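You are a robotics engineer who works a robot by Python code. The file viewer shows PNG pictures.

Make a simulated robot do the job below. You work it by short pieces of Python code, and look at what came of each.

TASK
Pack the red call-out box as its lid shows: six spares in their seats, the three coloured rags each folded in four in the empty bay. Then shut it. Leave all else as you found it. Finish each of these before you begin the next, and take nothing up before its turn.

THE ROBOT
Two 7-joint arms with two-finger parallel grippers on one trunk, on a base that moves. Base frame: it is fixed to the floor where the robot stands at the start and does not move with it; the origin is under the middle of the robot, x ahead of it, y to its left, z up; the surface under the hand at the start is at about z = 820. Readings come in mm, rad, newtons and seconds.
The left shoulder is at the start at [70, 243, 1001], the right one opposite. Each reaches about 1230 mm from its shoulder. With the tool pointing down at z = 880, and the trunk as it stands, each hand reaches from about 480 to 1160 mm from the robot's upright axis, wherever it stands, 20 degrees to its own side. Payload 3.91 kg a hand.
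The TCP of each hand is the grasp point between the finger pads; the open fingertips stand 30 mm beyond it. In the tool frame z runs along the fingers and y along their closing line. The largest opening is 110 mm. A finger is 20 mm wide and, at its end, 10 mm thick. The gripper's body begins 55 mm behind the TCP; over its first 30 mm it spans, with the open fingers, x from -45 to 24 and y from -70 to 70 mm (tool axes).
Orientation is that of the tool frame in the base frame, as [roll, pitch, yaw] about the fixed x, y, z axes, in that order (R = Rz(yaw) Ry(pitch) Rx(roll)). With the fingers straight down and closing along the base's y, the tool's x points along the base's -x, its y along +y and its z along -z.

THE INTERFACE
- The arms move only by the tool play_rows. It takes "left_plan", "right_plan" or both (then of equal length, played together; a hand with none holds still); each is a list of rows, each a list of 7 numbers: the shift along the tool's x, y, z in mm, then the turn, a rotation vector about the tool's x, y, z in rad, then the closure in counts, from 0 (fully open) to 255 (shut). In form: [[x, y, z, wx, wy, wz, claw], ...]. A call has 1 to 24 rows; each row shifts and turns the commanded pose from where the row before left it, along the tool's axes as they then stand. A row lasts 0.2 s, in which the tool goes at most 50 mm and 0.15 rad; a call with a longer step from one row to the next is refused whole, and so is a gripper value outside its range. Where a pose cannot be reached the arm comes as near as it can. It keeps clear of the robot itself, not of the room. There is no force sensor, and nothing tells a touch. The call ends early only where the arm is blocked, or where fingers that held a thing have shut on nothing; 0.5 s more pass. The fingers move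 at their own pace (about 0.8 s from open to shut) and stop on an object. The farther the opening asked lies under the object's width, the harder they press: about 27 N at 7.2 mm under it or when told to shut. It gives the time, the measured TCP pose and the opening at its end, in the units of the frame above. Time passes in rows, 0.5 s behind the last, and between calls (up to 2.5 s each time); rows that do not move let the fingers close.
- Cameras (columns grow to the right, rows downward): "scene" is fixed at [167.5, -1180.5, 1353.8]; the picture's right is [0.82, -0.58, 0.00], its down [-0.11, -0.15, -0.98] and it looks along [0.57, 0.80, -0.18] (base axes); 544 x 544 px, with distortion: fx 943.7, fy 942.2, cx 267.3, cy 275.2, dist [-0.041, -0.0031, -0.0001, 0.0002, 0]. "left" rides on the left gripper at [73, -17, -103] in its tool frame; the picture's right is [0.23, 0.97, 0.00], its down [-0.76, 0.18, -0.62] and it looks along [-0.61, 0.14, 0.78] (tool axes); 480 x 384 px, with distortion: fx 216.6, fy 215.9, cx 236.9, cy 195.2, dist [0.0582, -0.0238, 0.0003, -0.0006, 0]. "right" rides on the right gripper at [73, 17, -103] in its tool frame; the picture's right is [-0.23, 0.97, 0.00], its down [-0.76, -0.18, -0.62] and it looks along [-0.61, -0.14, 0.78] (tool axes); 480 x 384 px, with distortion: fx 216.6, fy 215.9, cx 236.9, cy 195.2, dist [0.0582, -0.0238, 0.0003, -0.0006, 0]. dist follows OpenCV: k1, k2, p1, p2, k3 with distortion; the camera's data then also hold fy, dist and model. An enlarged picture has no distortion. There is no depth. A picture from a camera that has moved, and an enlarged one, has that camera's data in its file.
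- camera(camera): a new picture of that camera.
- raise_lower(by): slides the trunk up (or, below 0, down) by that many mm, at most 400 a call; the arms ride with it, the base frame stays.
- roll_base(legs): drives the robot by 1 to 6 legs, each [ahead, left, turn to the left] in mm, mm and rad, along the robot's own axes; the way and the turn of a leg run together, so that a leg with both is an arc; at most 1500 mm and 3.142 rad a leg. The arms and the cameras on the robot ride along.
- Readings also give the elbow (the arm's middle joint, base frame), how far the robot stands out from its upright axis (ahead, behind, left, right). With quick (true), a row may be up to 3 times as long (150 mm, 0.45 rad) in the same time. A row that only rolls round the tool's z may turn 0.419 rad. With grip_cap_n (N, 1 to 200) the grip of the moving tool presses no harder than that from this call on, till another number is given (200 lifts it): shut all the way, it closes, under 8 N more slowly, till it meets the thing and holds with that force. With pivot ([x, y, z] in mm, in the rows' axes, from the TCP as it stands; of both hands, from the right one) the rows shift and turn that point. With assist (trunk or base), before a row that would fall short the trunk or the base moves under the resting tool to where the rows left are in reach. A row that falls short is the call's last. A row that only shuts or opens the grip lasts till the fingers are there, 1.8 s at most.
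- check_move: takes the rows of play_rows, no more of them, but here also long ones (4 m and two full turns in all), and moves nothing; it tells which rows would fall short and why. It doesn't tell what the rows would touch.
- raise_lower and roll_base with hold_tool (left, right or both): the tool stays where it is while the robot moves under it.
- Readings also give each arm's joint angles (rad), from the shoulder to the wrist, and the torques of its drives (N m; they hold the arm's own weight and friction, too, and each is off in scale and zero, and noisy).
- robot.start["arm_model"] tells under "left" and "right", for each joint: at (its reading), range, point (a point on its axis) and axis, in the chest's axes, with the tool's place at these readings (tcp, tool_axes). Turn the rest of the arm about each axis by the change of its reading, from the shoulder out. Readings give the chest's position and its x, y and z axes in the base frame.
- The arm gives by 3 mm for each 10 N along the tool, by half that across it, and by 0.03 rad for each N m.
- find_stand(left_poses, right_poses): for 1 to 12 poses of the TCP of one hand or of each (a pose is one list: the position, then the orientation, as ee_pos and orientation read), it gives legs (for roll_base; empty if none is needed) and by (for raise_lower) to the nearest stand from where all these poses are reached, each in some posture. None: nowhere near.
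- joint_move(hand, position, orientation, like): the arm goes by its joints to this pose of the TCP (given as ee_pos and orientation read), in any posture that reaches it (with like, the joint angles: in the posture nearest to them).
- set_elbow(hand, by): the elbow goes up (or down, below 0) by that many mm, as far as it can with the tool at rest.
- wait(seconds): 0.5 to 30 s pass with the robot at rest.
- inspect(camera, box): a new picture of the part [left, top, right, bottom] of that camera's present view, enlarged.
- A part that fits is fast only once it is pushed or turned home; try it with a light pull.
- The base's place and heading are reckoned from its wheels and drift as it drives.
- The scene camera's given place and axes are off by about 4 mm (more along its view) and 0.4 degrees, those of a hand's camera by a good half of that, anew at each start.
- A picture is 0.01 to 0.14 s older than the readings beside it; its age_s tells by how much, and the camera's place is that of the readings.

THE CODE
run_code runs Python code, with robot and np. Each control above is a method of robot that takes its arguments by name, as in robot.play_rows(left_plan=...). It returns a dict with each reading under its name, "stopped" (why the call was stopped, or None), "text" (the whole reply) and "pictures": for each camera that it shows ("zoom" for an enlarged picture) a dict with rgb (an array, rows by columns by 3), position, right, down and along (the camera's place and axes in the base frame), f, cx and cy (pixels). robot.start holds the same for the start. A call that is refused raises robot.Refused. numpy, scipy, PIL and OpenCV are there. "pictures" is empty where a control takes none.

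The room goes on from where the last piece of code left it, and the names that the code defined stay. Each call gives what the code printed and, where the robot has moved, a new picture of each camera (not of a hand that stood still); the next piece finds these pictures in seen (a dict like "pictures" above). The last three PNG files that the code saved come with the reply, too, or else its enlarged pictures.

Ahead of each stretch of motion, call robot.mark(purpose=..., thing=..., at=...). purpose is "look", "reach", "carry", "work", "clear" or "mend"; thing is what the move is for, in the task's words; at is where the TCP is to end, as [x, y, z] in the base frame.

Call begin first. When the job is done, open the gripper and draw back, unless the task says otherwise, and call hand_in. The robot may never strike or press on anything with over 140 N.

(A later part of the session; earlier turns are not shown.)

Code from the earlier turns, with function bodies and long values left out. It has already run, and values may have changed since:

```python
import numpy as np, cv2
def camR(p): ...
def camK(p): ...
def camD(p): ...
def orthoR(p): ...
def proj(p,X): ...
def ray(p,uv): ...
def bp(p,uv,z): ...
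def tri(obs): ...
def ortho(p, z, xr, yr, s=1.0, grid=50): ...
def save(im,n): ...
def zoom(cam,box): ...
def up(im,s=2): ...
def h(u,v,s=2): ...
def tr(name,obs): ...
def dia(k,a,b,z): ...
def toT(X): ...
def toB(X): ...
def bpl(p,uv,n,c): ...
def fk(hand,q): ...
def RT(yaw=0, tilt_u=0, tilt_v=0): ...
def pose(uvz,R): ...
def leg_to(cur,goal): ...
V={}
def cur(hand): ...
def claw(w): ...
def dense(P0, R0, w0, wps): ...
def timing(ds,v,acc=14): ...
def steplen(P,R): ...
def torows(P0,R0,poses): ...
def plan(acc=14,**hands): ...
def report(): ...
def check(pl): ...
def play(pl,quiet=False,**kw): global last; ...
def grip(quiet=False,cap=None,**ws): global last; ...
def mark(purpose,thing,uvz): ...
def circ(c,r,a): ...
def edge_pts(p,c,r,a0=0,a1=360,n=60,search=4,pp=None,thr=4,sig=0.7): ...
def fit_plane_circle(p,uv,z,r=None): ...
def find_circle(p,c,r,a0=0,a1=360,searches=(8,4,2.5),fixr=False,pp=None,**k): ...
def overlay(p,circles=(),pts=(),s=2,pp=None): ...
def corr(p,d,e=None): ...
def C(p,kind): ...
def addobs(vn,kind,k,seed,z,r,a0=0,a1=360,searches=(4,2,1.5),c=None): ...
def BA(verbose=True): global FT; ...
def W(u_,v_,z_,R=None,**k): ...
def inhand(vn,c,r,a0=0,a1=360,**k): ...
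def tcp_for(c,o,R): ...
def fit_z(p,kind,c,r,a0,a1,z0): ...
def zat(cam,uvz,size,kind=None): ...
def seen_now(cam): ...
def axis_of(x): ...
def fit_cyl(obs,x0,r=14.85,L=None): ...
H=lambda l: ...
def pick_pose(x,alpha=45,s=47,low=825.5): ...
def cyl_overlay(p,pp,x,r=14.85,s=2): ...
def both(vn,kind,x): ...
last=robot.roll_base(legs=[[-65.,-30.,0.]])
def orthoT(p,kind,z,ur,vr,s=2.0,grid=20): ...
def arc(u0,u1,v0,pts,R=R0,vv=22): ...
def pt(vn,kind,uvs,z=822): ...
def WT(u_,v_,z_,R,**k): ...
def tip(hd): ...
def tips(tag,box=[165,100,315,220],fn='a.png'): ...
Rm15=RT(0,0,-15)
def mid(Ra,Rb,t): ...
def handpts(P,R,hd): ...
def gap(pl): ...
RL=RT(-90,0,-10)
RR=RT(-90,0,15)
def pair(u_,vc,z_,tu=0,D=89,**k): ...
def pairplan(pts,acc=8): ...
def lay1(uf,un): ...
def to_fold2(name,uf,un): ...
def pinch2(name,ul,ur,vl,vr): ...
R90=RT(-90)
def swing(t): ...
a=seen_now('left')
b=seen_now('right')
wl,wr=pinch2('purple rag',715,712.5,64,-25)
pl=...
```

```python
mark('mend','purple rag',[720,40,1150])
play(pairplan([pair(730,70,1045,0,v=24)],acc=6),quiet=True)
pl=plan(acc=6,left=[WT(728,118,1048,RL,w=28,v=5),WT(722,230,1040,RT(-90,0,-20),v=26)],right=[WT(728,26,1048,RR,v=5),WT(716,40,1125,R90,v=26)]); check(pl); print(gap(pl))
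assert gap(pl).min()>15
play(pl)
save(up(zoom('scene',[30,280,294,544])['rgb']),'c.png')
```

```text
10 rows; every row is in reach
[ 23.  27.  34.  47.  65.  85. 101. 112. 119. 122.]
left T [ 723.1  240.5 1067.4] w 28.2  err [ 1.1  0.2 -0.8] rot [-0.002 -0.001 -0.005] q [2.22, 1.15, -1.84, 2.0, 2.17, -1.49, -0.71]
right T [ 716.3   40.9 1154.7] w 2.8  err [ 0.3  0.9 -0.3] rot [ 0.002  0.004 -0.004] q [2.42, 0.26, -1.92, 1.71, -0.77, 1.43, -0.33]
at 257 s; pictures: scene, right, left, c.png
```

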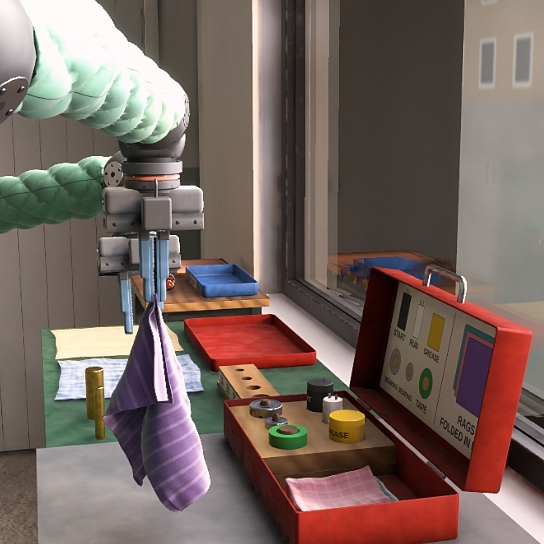

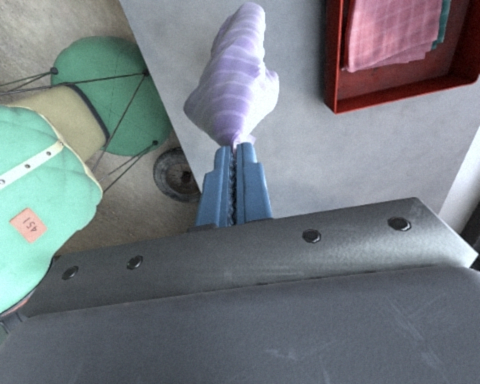

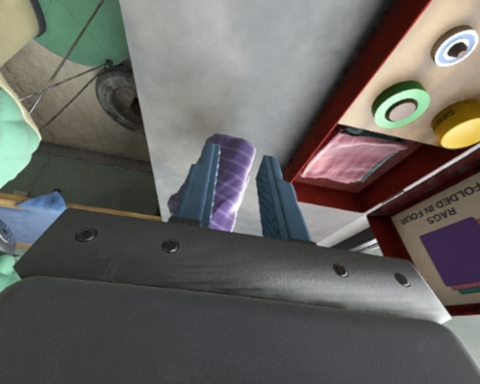

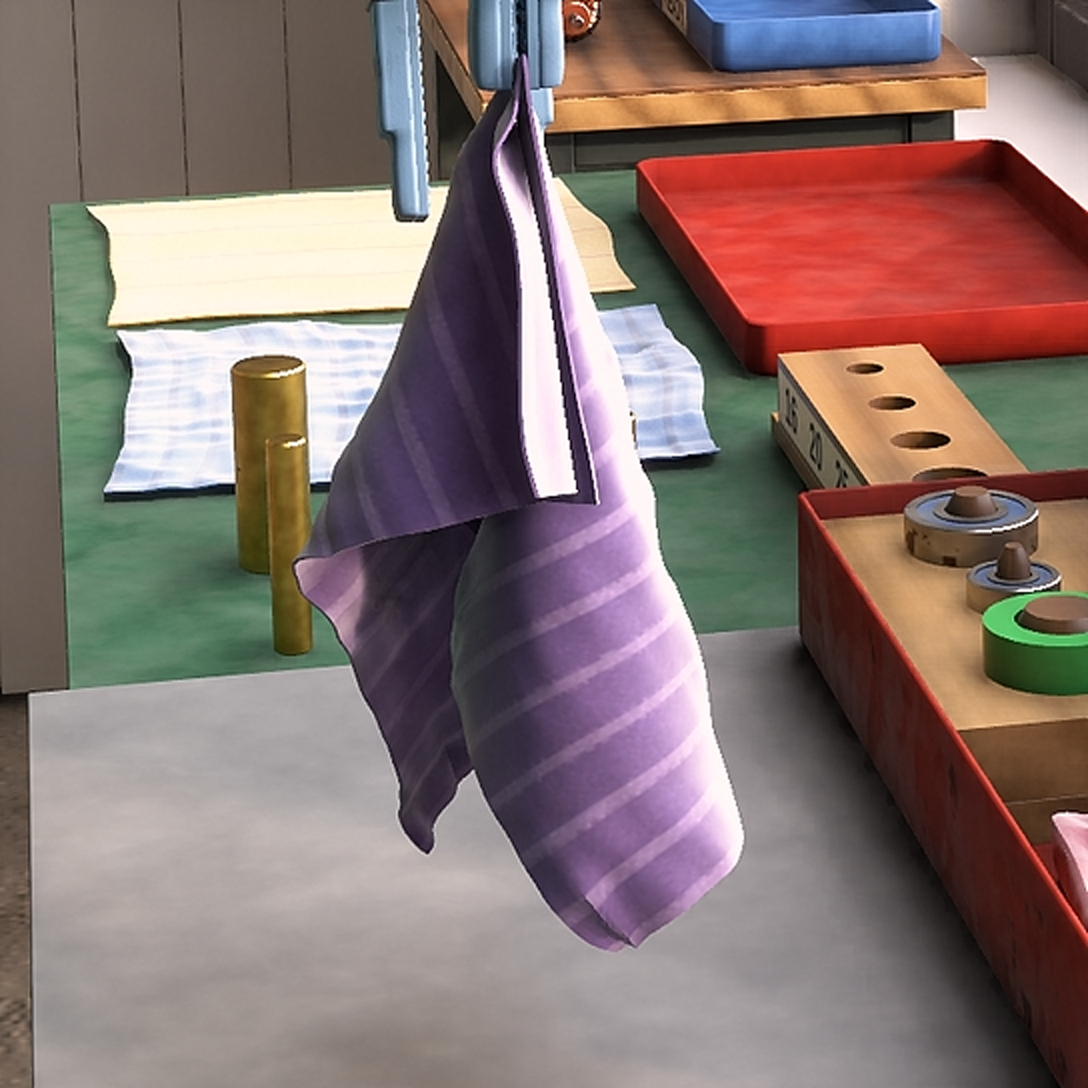

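```python
save(up(zoom('scene',[95,390,225,520])['rgb']),'a.png'); save(up(zoom('right',[140,0,340,160])['rgb']),'b.png'); save(up(zoom('left',[150,120,300,240])['rgb']),'c.png')
```

```text
at 259 s; pictures: a.png, b.png, c.png
```

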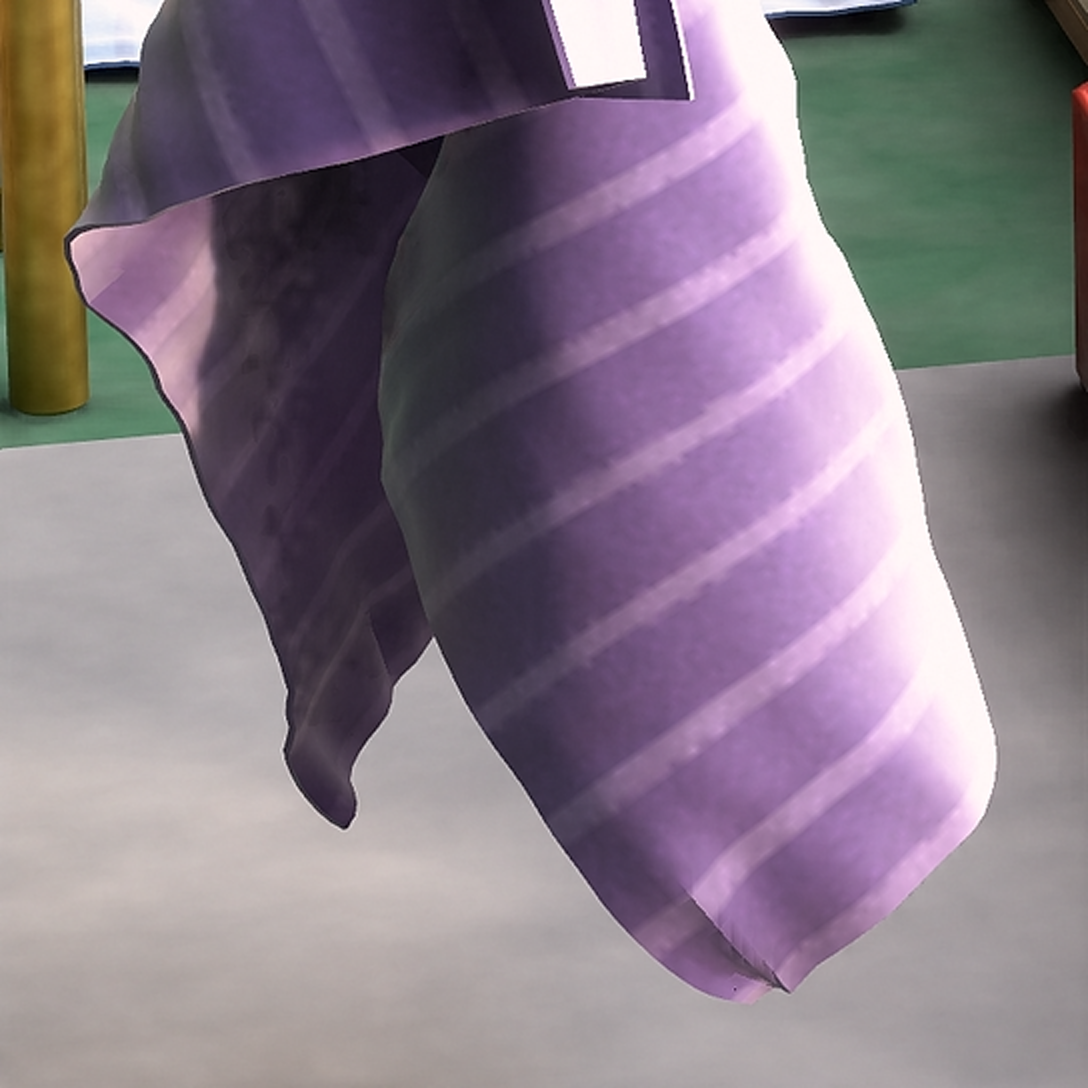

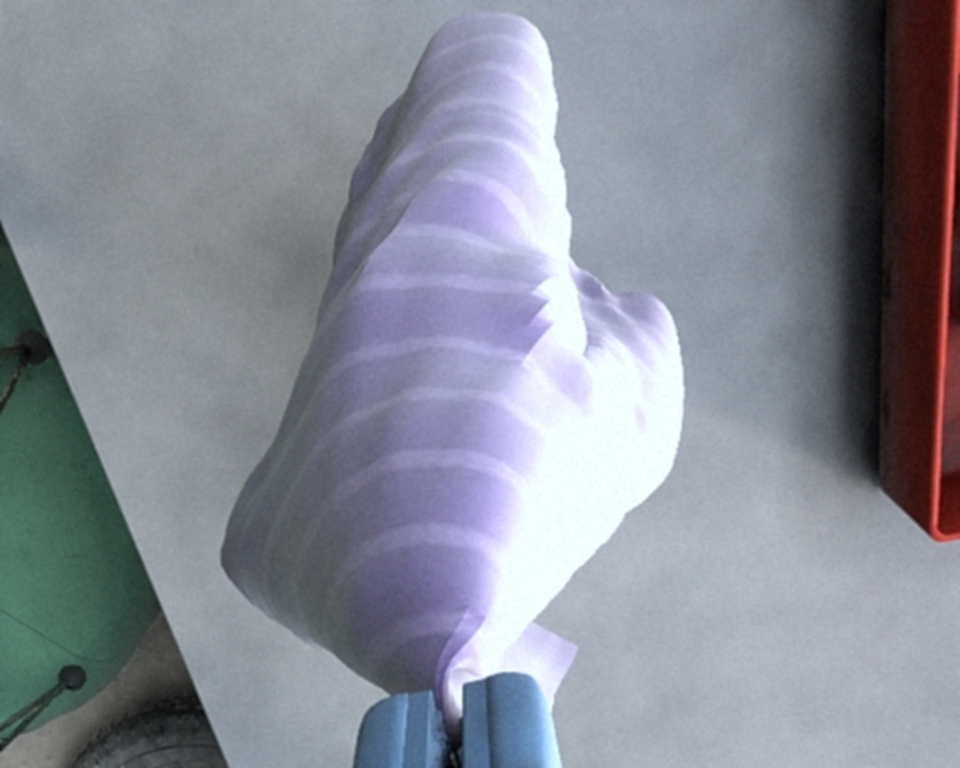

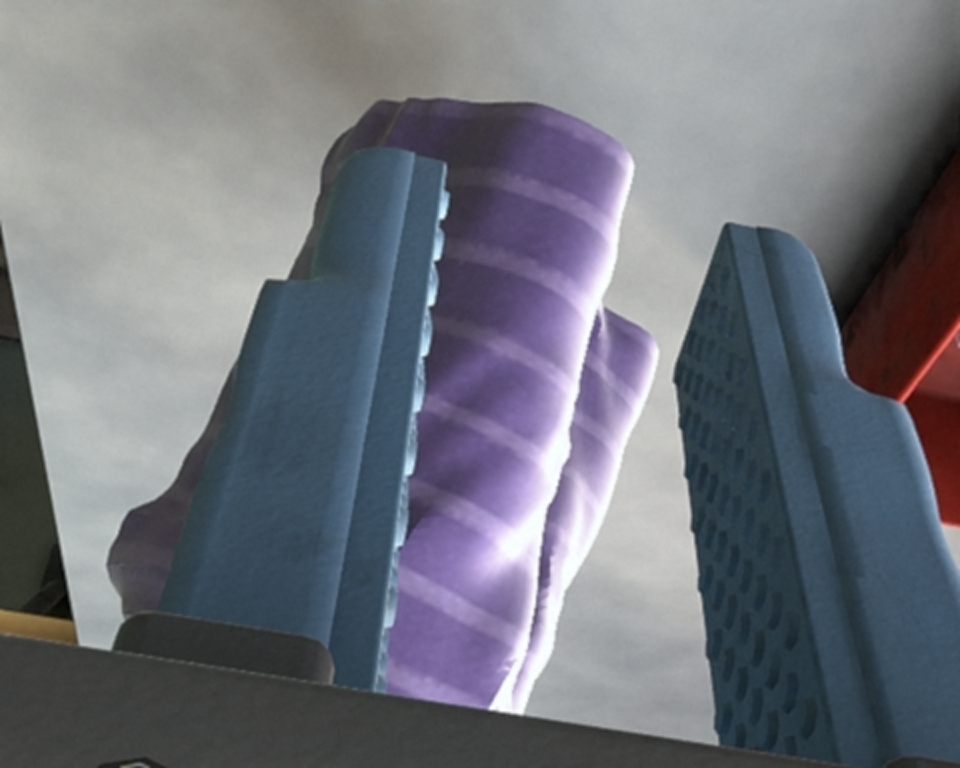

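```python
report()
```

```text
left T [ 723.1  240.5 1067.4] w 28.2  err [ 1.1  0.2 -0.8] rot [-0.002 -0.001 -0.005] q [2.22, 1.15, -1.84, 2.0, 2.17, -1.49, -0.71]
right T [ 716.3   40.9 1154.7] w 2.8  err [ 0.3  0.9 -0.3] rot [ 0.002  0.004 -0.004] q [2.42, 0.26, -1.92, 1.71, -0.77, 1.43, -0.33]
at 259 s; pictures: none, as the robot has not moved
```

```python
s=seen_now('scene'); l=seen_now('left'); r=seen_now('right')
z=zoom('scene',[100,170,420,490])
save(np.hstack([up(s['rgb'],1.5),cv2.resize(z['rgb'],(816,816))]),'a.png')
save(np.hstack([up(l['rgb'],1.8),up(r['rgb'],1.8)]),'b.png')
```

```text
at 259 s; pictures: a.png, b.png
```

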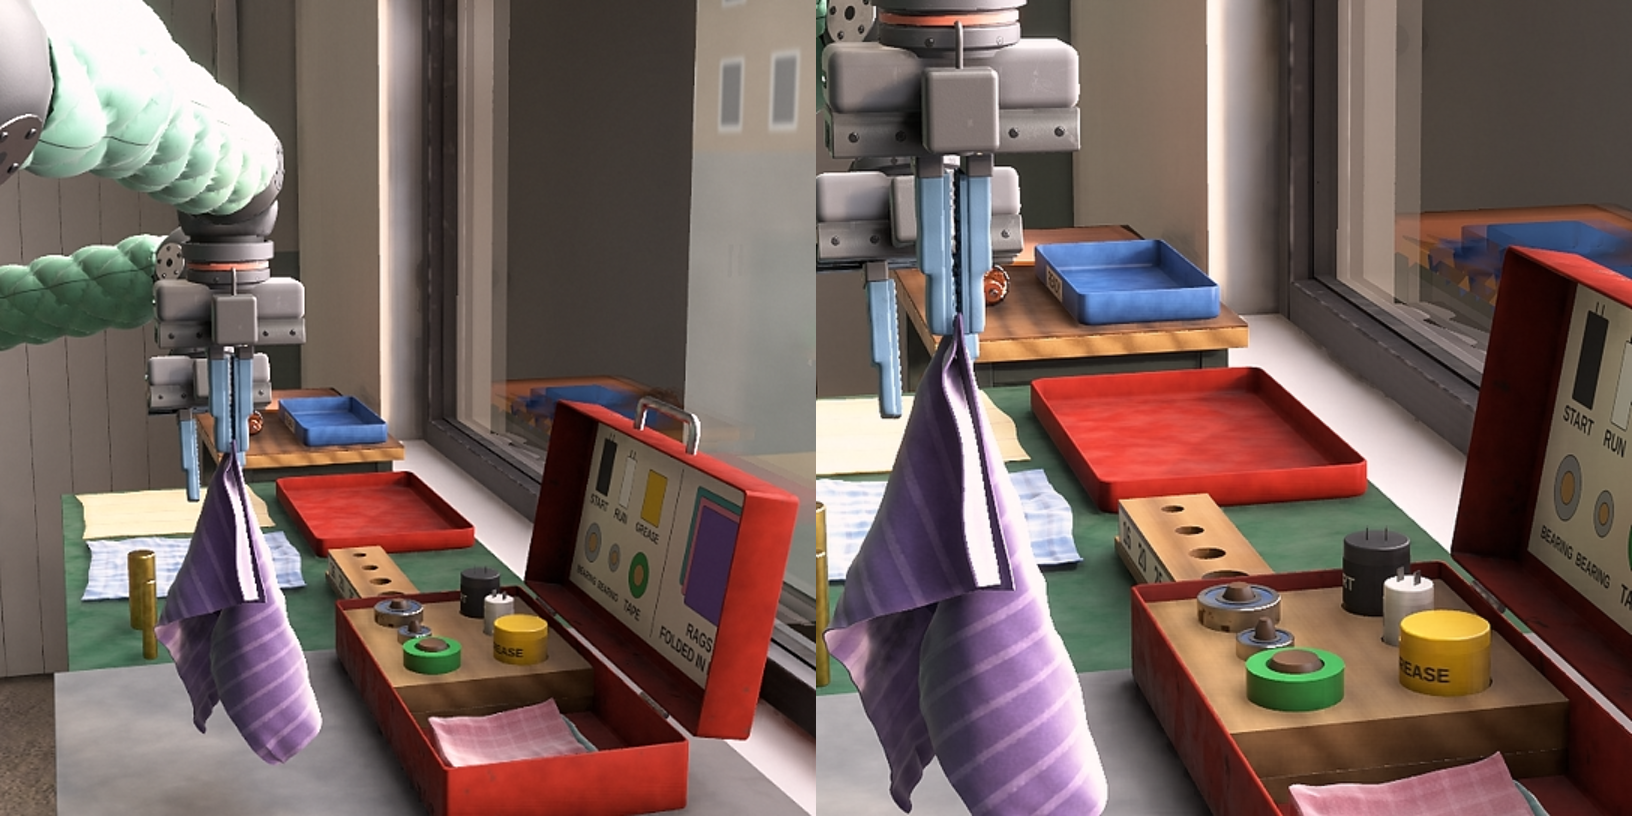

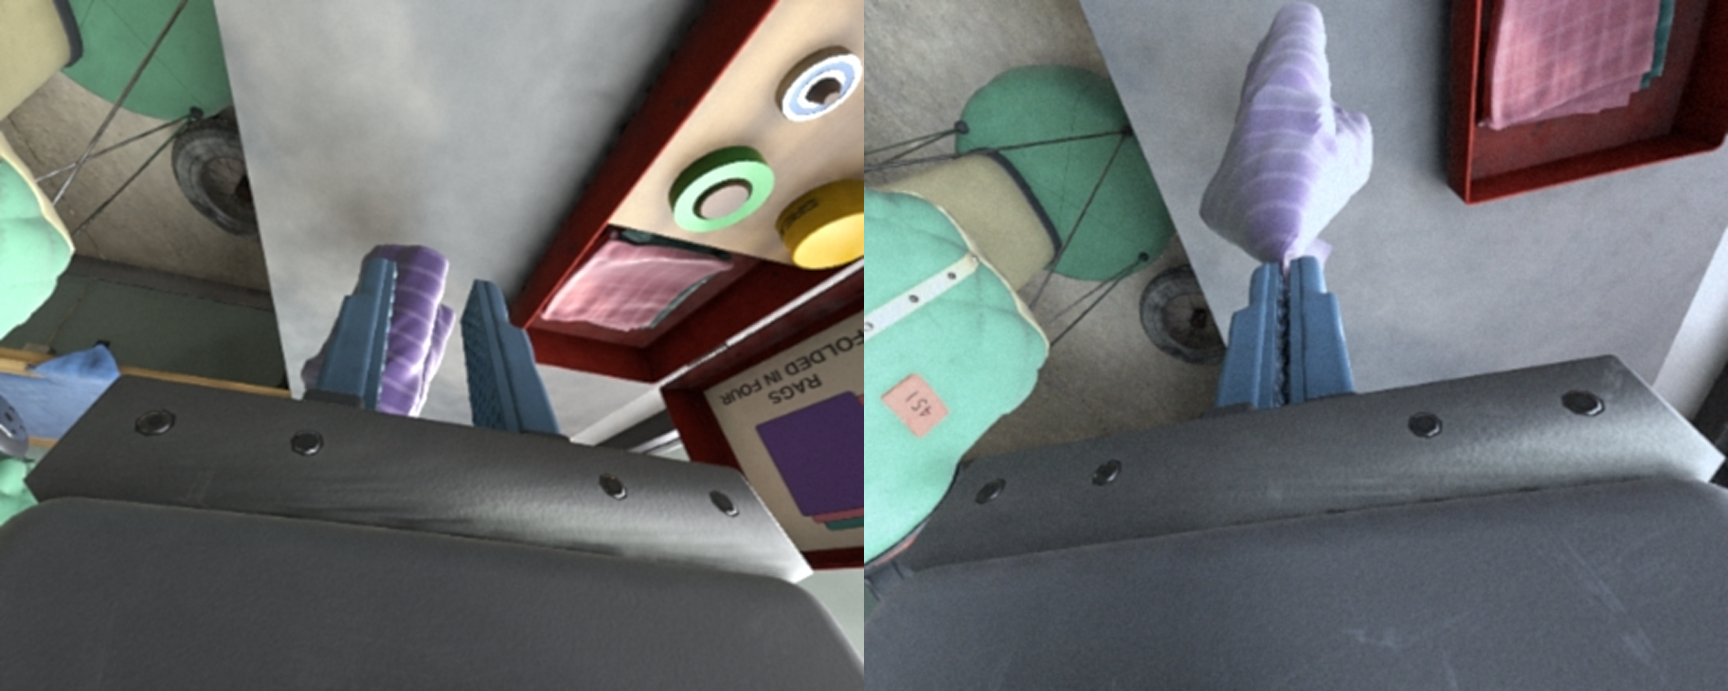

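```python
z1=zoom('right',[160,0,320,160]); z2=zoom('scene',[90,370,240,520]); z3=zoom('left',[150,120,290,240])
save(np.hstack([cv2.resize(z1['rgb'],(700,700)),cv2.resize(z2['rgb'],(700,700)),cv2.resize(z3['rgb'],(816,700))]),'a.png')
print(z1['rgb'].shape,z2['rgb'].shape,z3['rgb'].shape)
```

```text
(384, 480, 3) (544, 544, 3) (384, 480, 3)
at 259 s; pictures: none, as the robot has not moved
```

View /tmp/a.png

```text
The path /tmp/a.png does not exist. Please provide a valid path.
```

```python
save(np.hstack([cv2.resize(z1['rgb'],(700,560)),cv2.resize(z2['rgb'],(560,560)),cv2.resize(z3['rgb'],(700,560))]),'c.png')
```

```text
at 259 s; pictures: c.png
```

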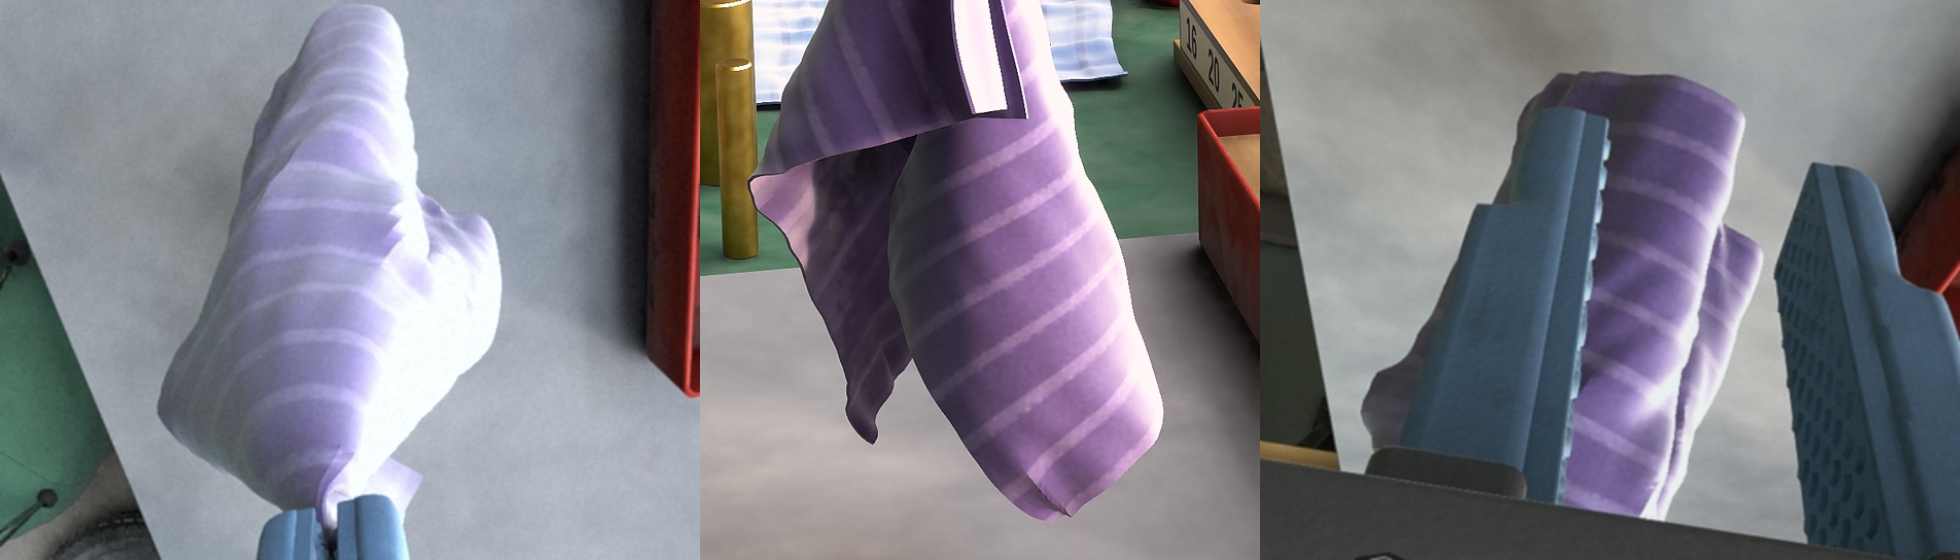

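```python
Ra=RT(-90,0,8); Rb=RT(-90,0,20)
pl=plan(acc=8,right=[WT(716,22,1075,R90,r=20,v=22),WT(716,-55,1025,Ra,r=30,v=24),WT(716,-135,945,Rb,r=30,v=24),WT(716,-205,880,Rb,v=18)],
        left=[WT(722,215,1030,RT(-90,0,-18),r=20,v=20),WT(720,160,1000,RT(-90,0,-15),r=30,v=20),WT(718,110,965,RT(-90,0,-12),r=30,v=20),WT(716,72,930,RL,w=32,v=18)])
print(gap(pl)); check(pl)
if gap(pl).min()>20:
    mark('work','purple rag',[716,-215,908]); play(pl)
    l=seen_now('left'); r=seen_now('right'); z=zoom('scene',[80,324,300,544])
    save(np.hstack([up(l['rgb'],1.8),up(r['rgb'],1.8)]),'b.png'); save(up(z['rgb'],1.5),'a.png')
```

```text
[121. 117. 108. 103. 106. 112. 118. 124. 130. 138. 145. 153. 161. 170.
 177. 181. 186. 190. 196. 199. 200.]
21 rows; every row is in reach
left T [716.4  76.8 958.7] w 31.2  err [ 0.4 -0.5 -0.8] rot [-0.007 -0.004 -0.004] q [2.13, 0.87, -1.92, 2.13, 1.98, -1.3, -0.41]
right T [ 714.9 -213.9  907.6] w 2.8  err [-1.1  1.4 -0.6] rot [ 0.002  0.003 -0.001] q [2.21, 0.85, -2.14, 2.16, -1.09, 0.99, -0.5]
at 264 s; pictures: scene, right, left, b.png, a.png
```

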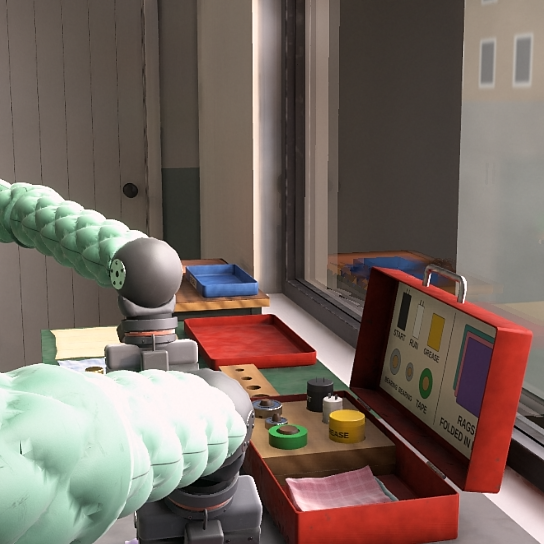

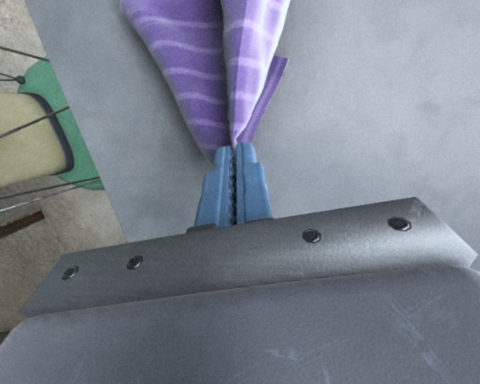

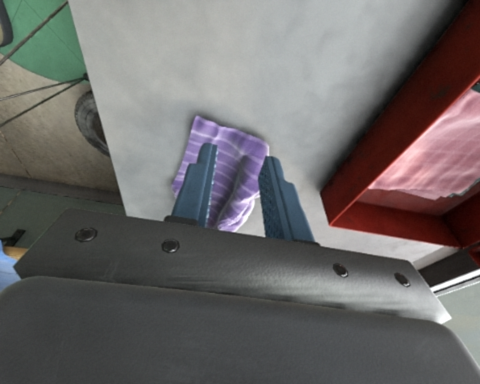

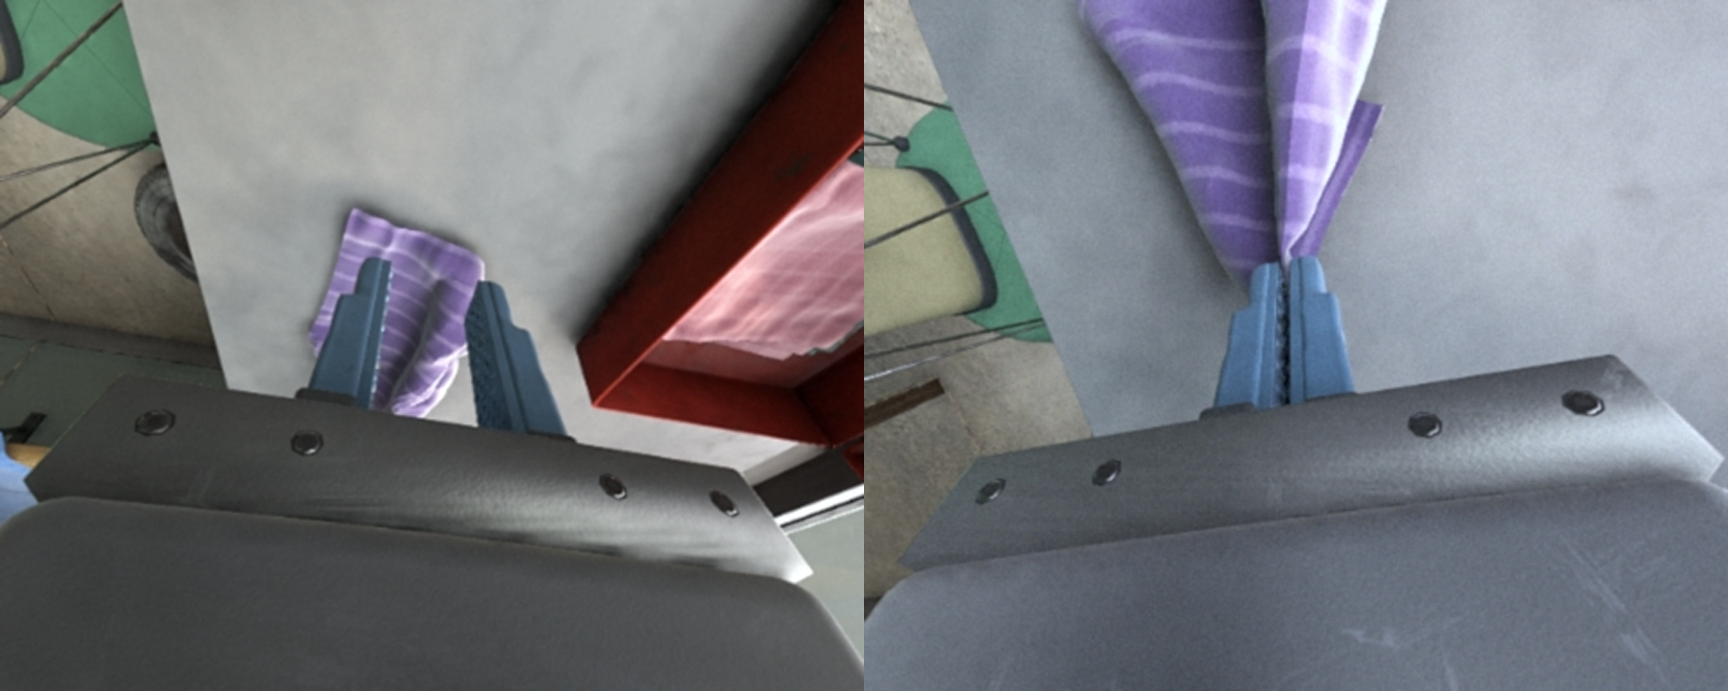

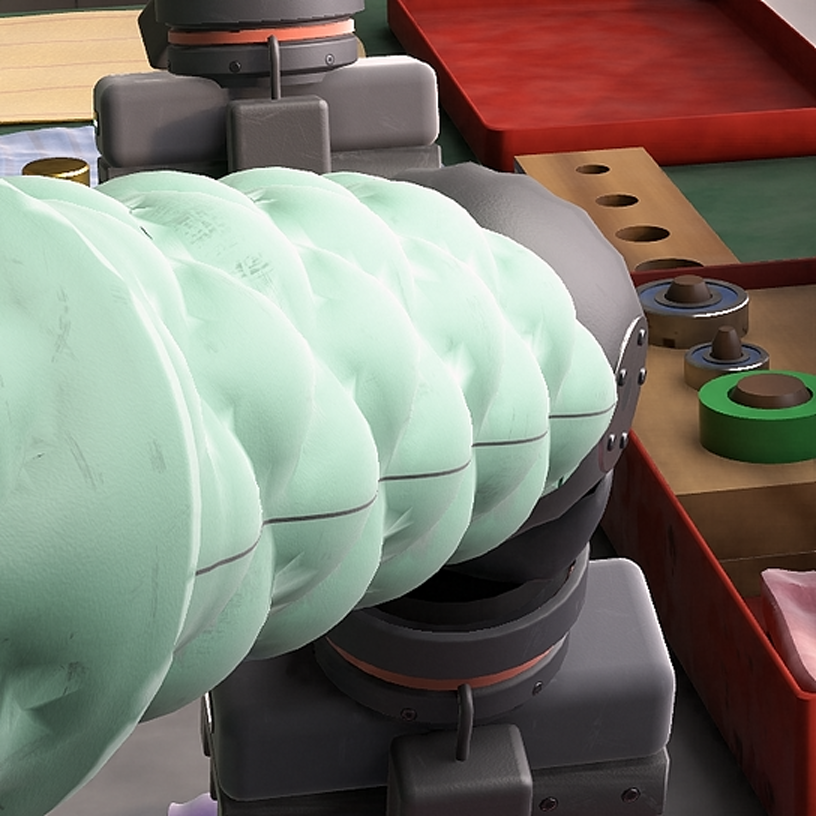

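```python
z=zoom('left',[150,100,300,220]); V['Lp1']=l; V['Lp1z']=z; V['Rp1']=r
save(up(z['rgb'],2.5),'a.png')
o1=orthoT(l,'left',828,(620,820),(-200,100),s=3,grid=20); o2=orthoT(r,'right',840,(620,820),(-260,40),s=3)
save(np.vstack([o1,o2]),'b.png')
```

```text
at 264 s; pictures: a.png, b.png
```

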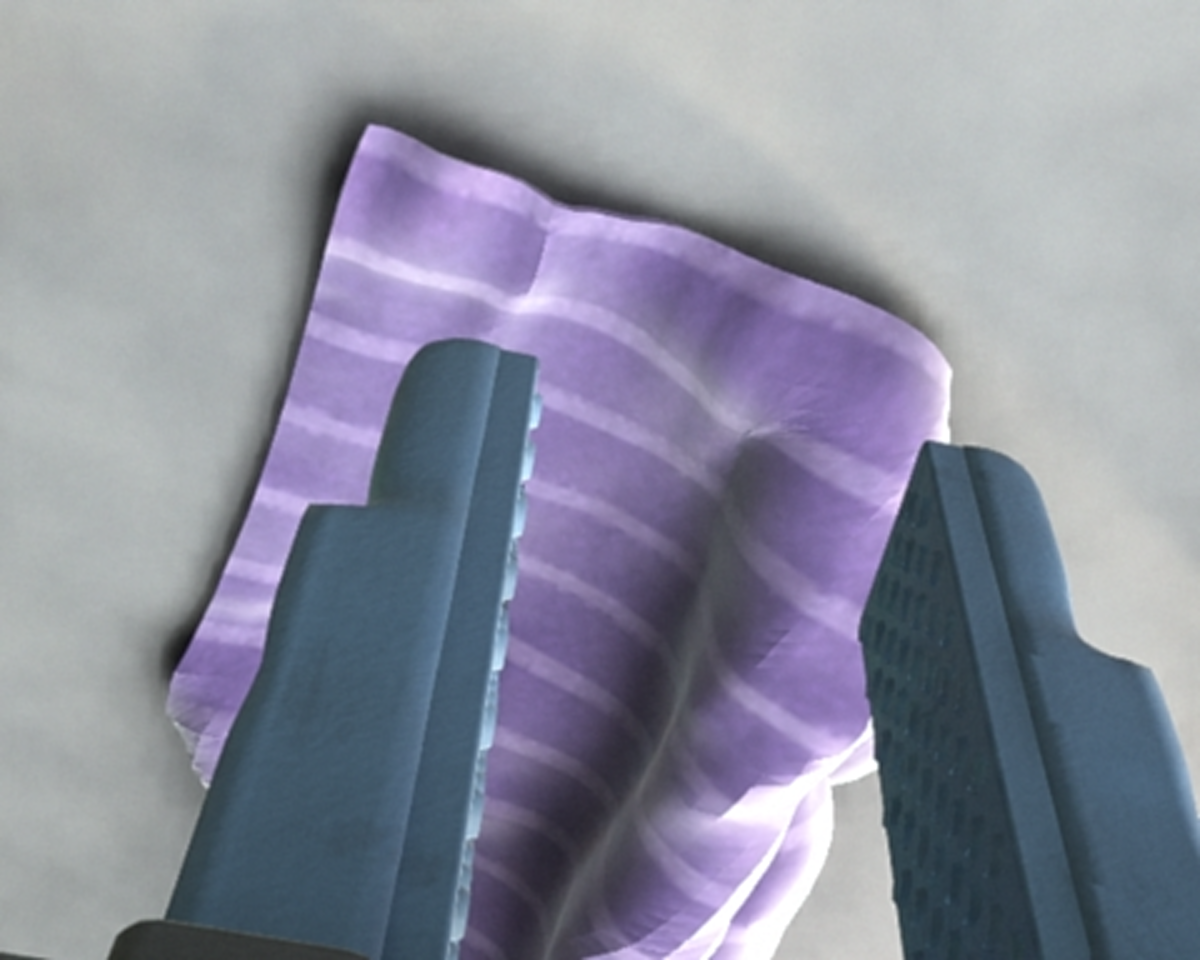

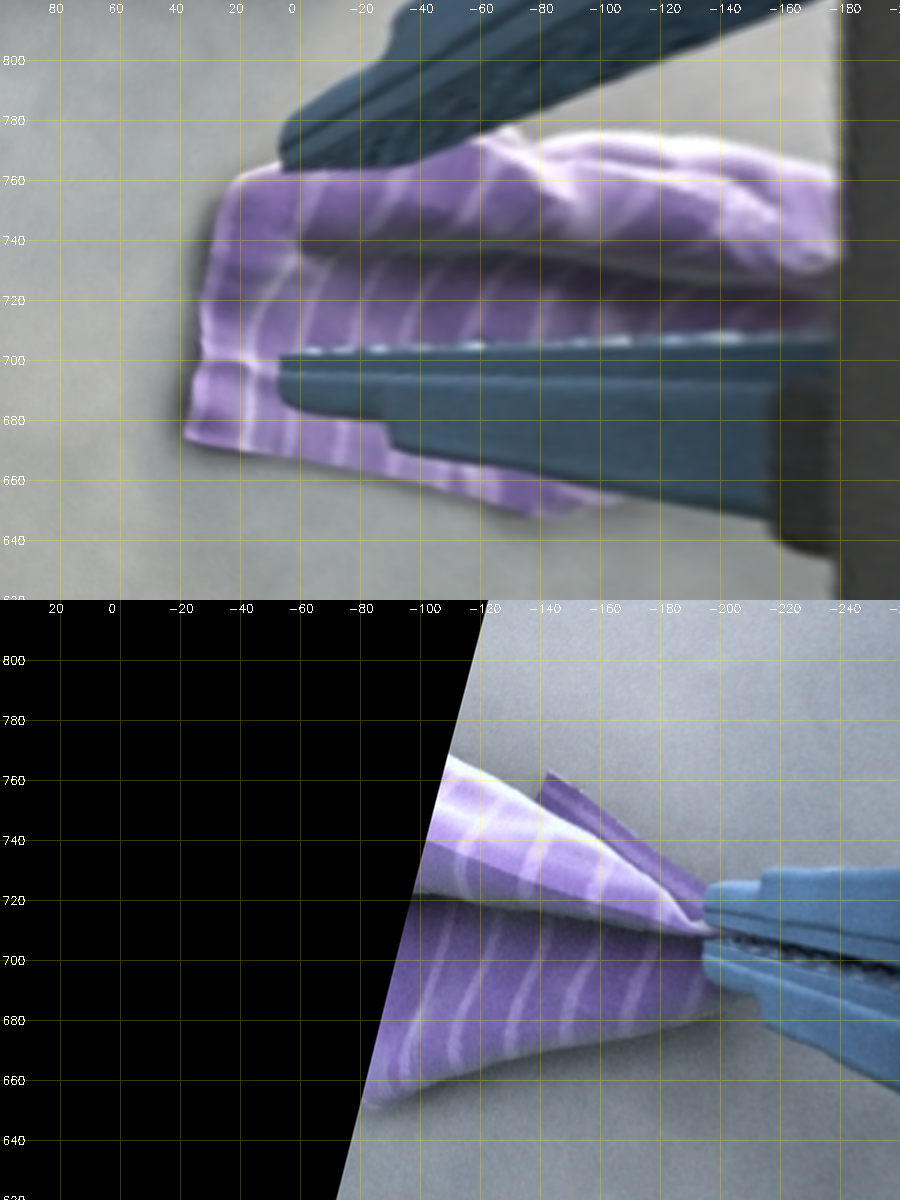

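```python
mark('reach','purple rag',[690,28,850])
pl=plan(left=[WT(700,42,885,RL,r=15,w=26),WT(690,26,856,RL,w=24,v=14)])
play(pl)
l2=seen_now('left'); z2=zoom('left',[150,90,300,210]); V['Lp2']=l2; V['Lp2z']=z2
save(np.hstack([up(l2['rgb'],2),up(z2['rgb'],2)]),'a.png')
```

```text
left T [689.9  31.2 884.7] w 23.2  err [-0.1  0.  -0.8] rot [-0.001  0.002 -0.004] q [2.07, 0.79, -1.98, 2.2, 1.87, -1.17, -0.28]
right T [ 714.9 -214.   907.6] w 2.8  err [-1.1  1.2 -0.6] rot [ 0.002  0.003 -0.001] q [2.21, 0.85, -2.14, 2.16, -1.09, 0.99, -0.49]
at 266 s; pictures: scene, left, a.png
```

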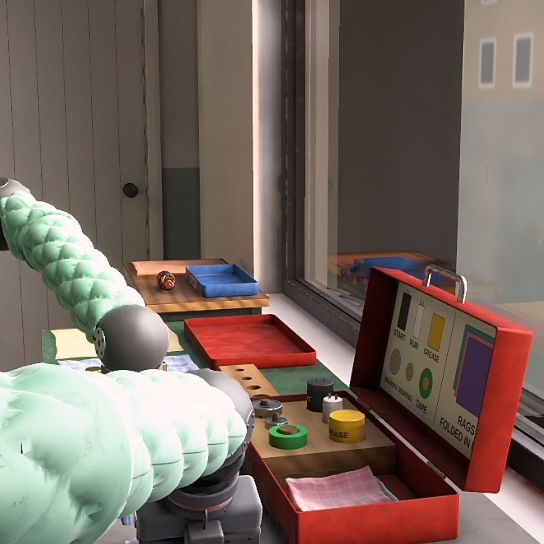

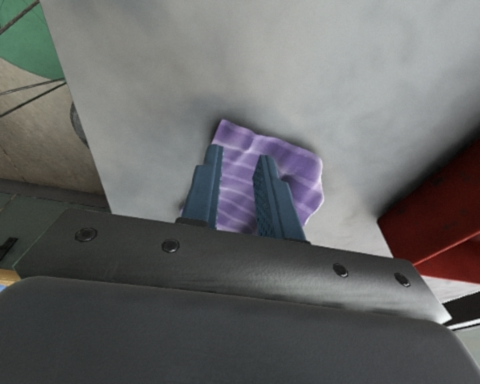

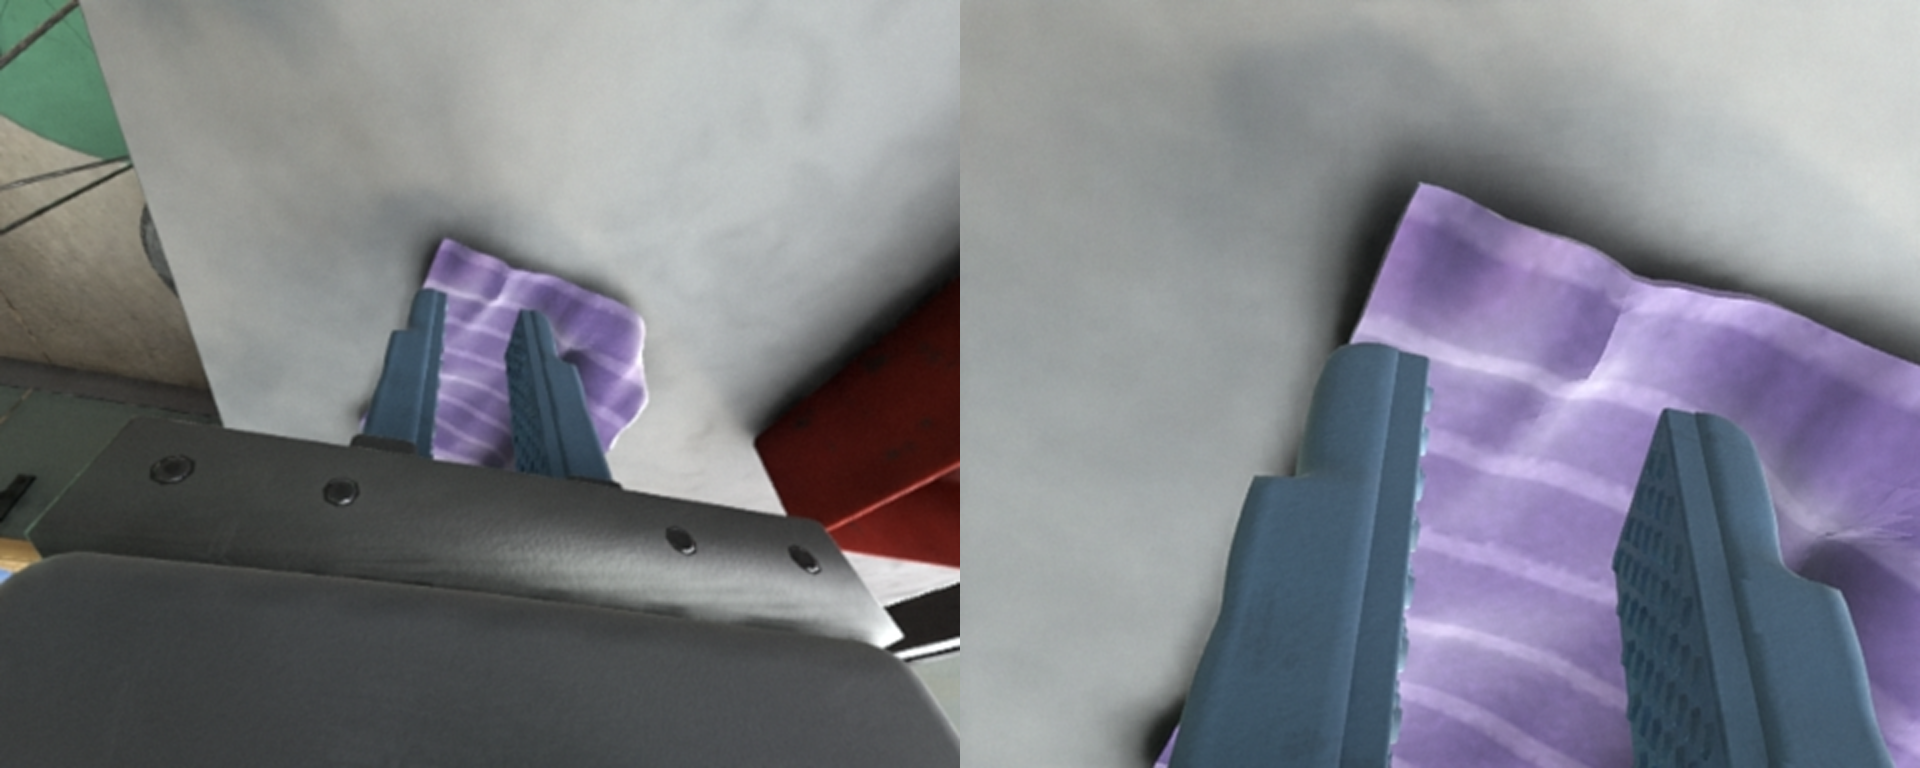

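```python
a=C(V['Lp1z'],'left'); b=C(V['Lp2z'],'left')
for nm,p1,p2 in [('C',(371,124),(1421-960,183)),('dip',(553,205),(1632-960,276)),('dip2',(527,298),(1588-960,382)),('pit',(752,432),(1826-960,537)),('side1',(329,245),(1364-960,320))]:
    X,e=tri([(a,h(*p1,2.5)),(b,h(*p2,2))]); print(nm,np.round(toT(X),1),e)
save(orthoT(l2,'left',835,(640,800),(-100,80),s=5,grid=10),'b.png')
```

```text
C [674.3  35.6 823.1] [array([ 0. , -0.2]), array([-0. ,  0.3])]
dip [700.5  31.4 826.1] [array([ 0.1, -0.7]), array([-0.2,  1.1])]
dip2 [699.3  16.  826.9] [array([ 0.2, -0.6]), array([-0.3,  0.8])]
pit [736.4   2.3 830. ] [array([-0.3,  0.7]), array([ 0.5, -1. ])]
side1 [670.5  18.5 827.6] [array([ 0.3, -0.8]), array([-0.4,  1.2])]
at 266 s; pictures: b.png
```

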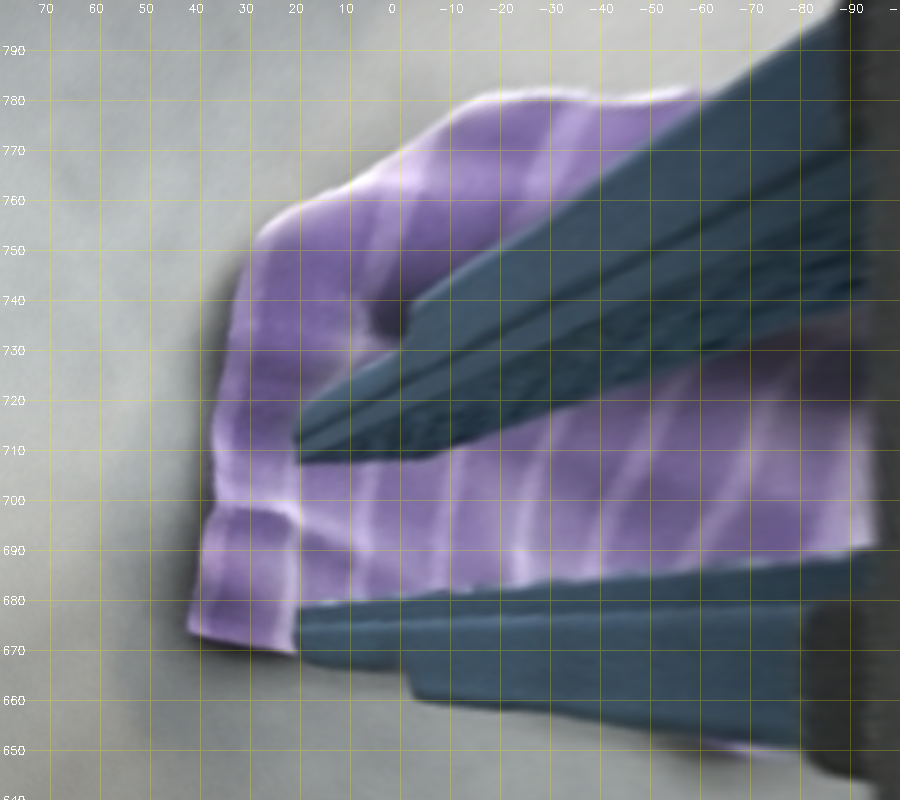

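```python
pl=plan(left=[WT(689,22,835,RL,r=5),WT(689,22,819.6,RL,v=10)]); play(pl)
mark('work','purple rag',[689,27,850]); grip(left=0)
z3=zoom('left',[150,90,300,210]); save(up(z3['rgb'],2),'a.png')
```

```text
left T [689.   27.1 852.5] w 23.2  err [ 0.  -0.1  3.4] rot [-0.001 -0.002 -0.003] q [2.03, 0.78, -2.0, 2.21, 1.82, -1.13, -0.25]
right T [ 714.3 -214.2  908.1] w 2.8  err [-1.7  1.1 -0.1] rot [ 0.002  0.003 -0.001] q [2.22, 0.85, -2.14, 2.16, -1.09, 0.99, -0.5]
left T [689.3  26.7 852.5] w 5.5  err [ 0.3 -0.5  3.4] rot [ 0.004 -0.004 -0.004] q [2.04, 0.78, -2.0, 2.21, 1.81, -1.13, -0.25]
right T [ 714.9 -214.3  907.6] w 2.8  err [-1.1  1.  -0.6] rot [ 0.002  0.003 -0.001] q [2.21, 0.85, -2.14, 2.16, -1.09, 0.99, -0.5]
at 273 s; pictures: scene, left, a.png
```

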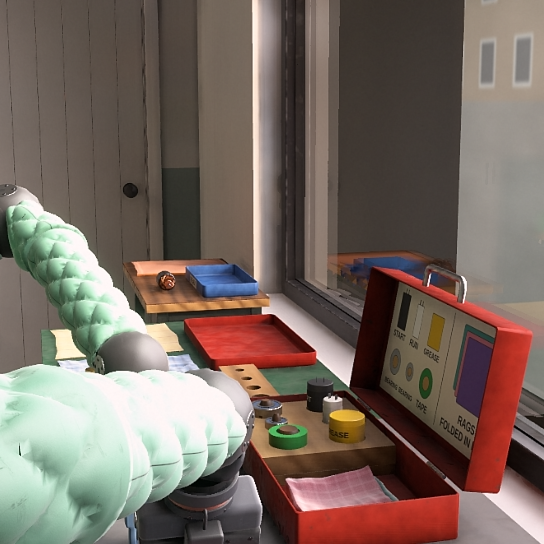

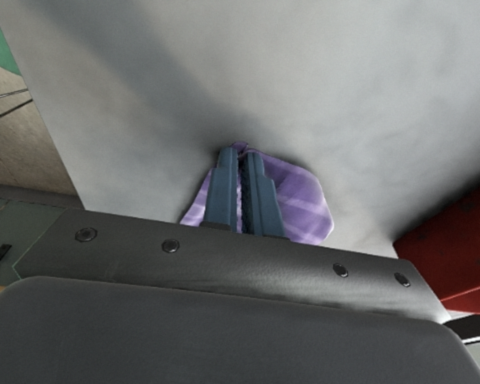

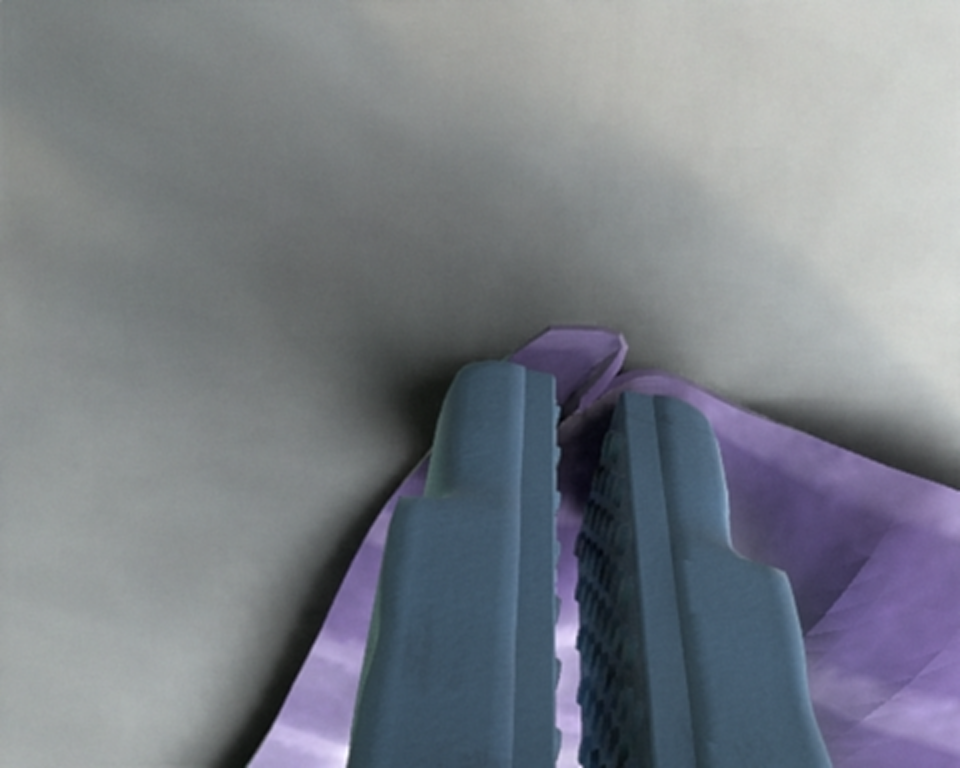

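```python
Rc=RT(-90,0,10)
Lw=[WT(692,20,870,RL,r=20,v=20),WT(730,16,950,RL,v=28)]
Rw=[WT(740,-207,905,Rb,r=20,v=20),WT(810,-208,960,RT(-90,0,15),v=28)]
pl=plan(acc=8,left=Lw,right=Rw); print(gap(pl)); check(pl)
mark('work','purple rag',[730,21,980]); play(pl)
l=seen_now('left'); r=seen_now('right'); z=zoom('scene',[80,304,320,544])
save(np.hstack([up(l['rgb'],1.8),up(r['rgb'],1.8)]),'b.png'); save(up(z['rgb'],1.5),'a.png')
```

```text
[178. 179. 179. 176. 173. 169. 167. 166. 166.]
9 rows; every row is in reach
left T [729.7  21.6 979.9] w 2.0  err [-0.3  0.4  0.4] rot [-0.001 -0.    -0.003] q [2.14, 0.76, -1.89, 2.07, 2.02, -1.29, -0.36]
right T [ 809.2 -214.9  988.4] w 2.8  err [-0.8  0.8 -0.6] rot [0.003 0.002 0.002] q [2.23, 0.74, -2.08, 1.9, -0.98, 1.18, -0.62]
at 275 s; pictures: scene, right, left, b.png, a.png
```

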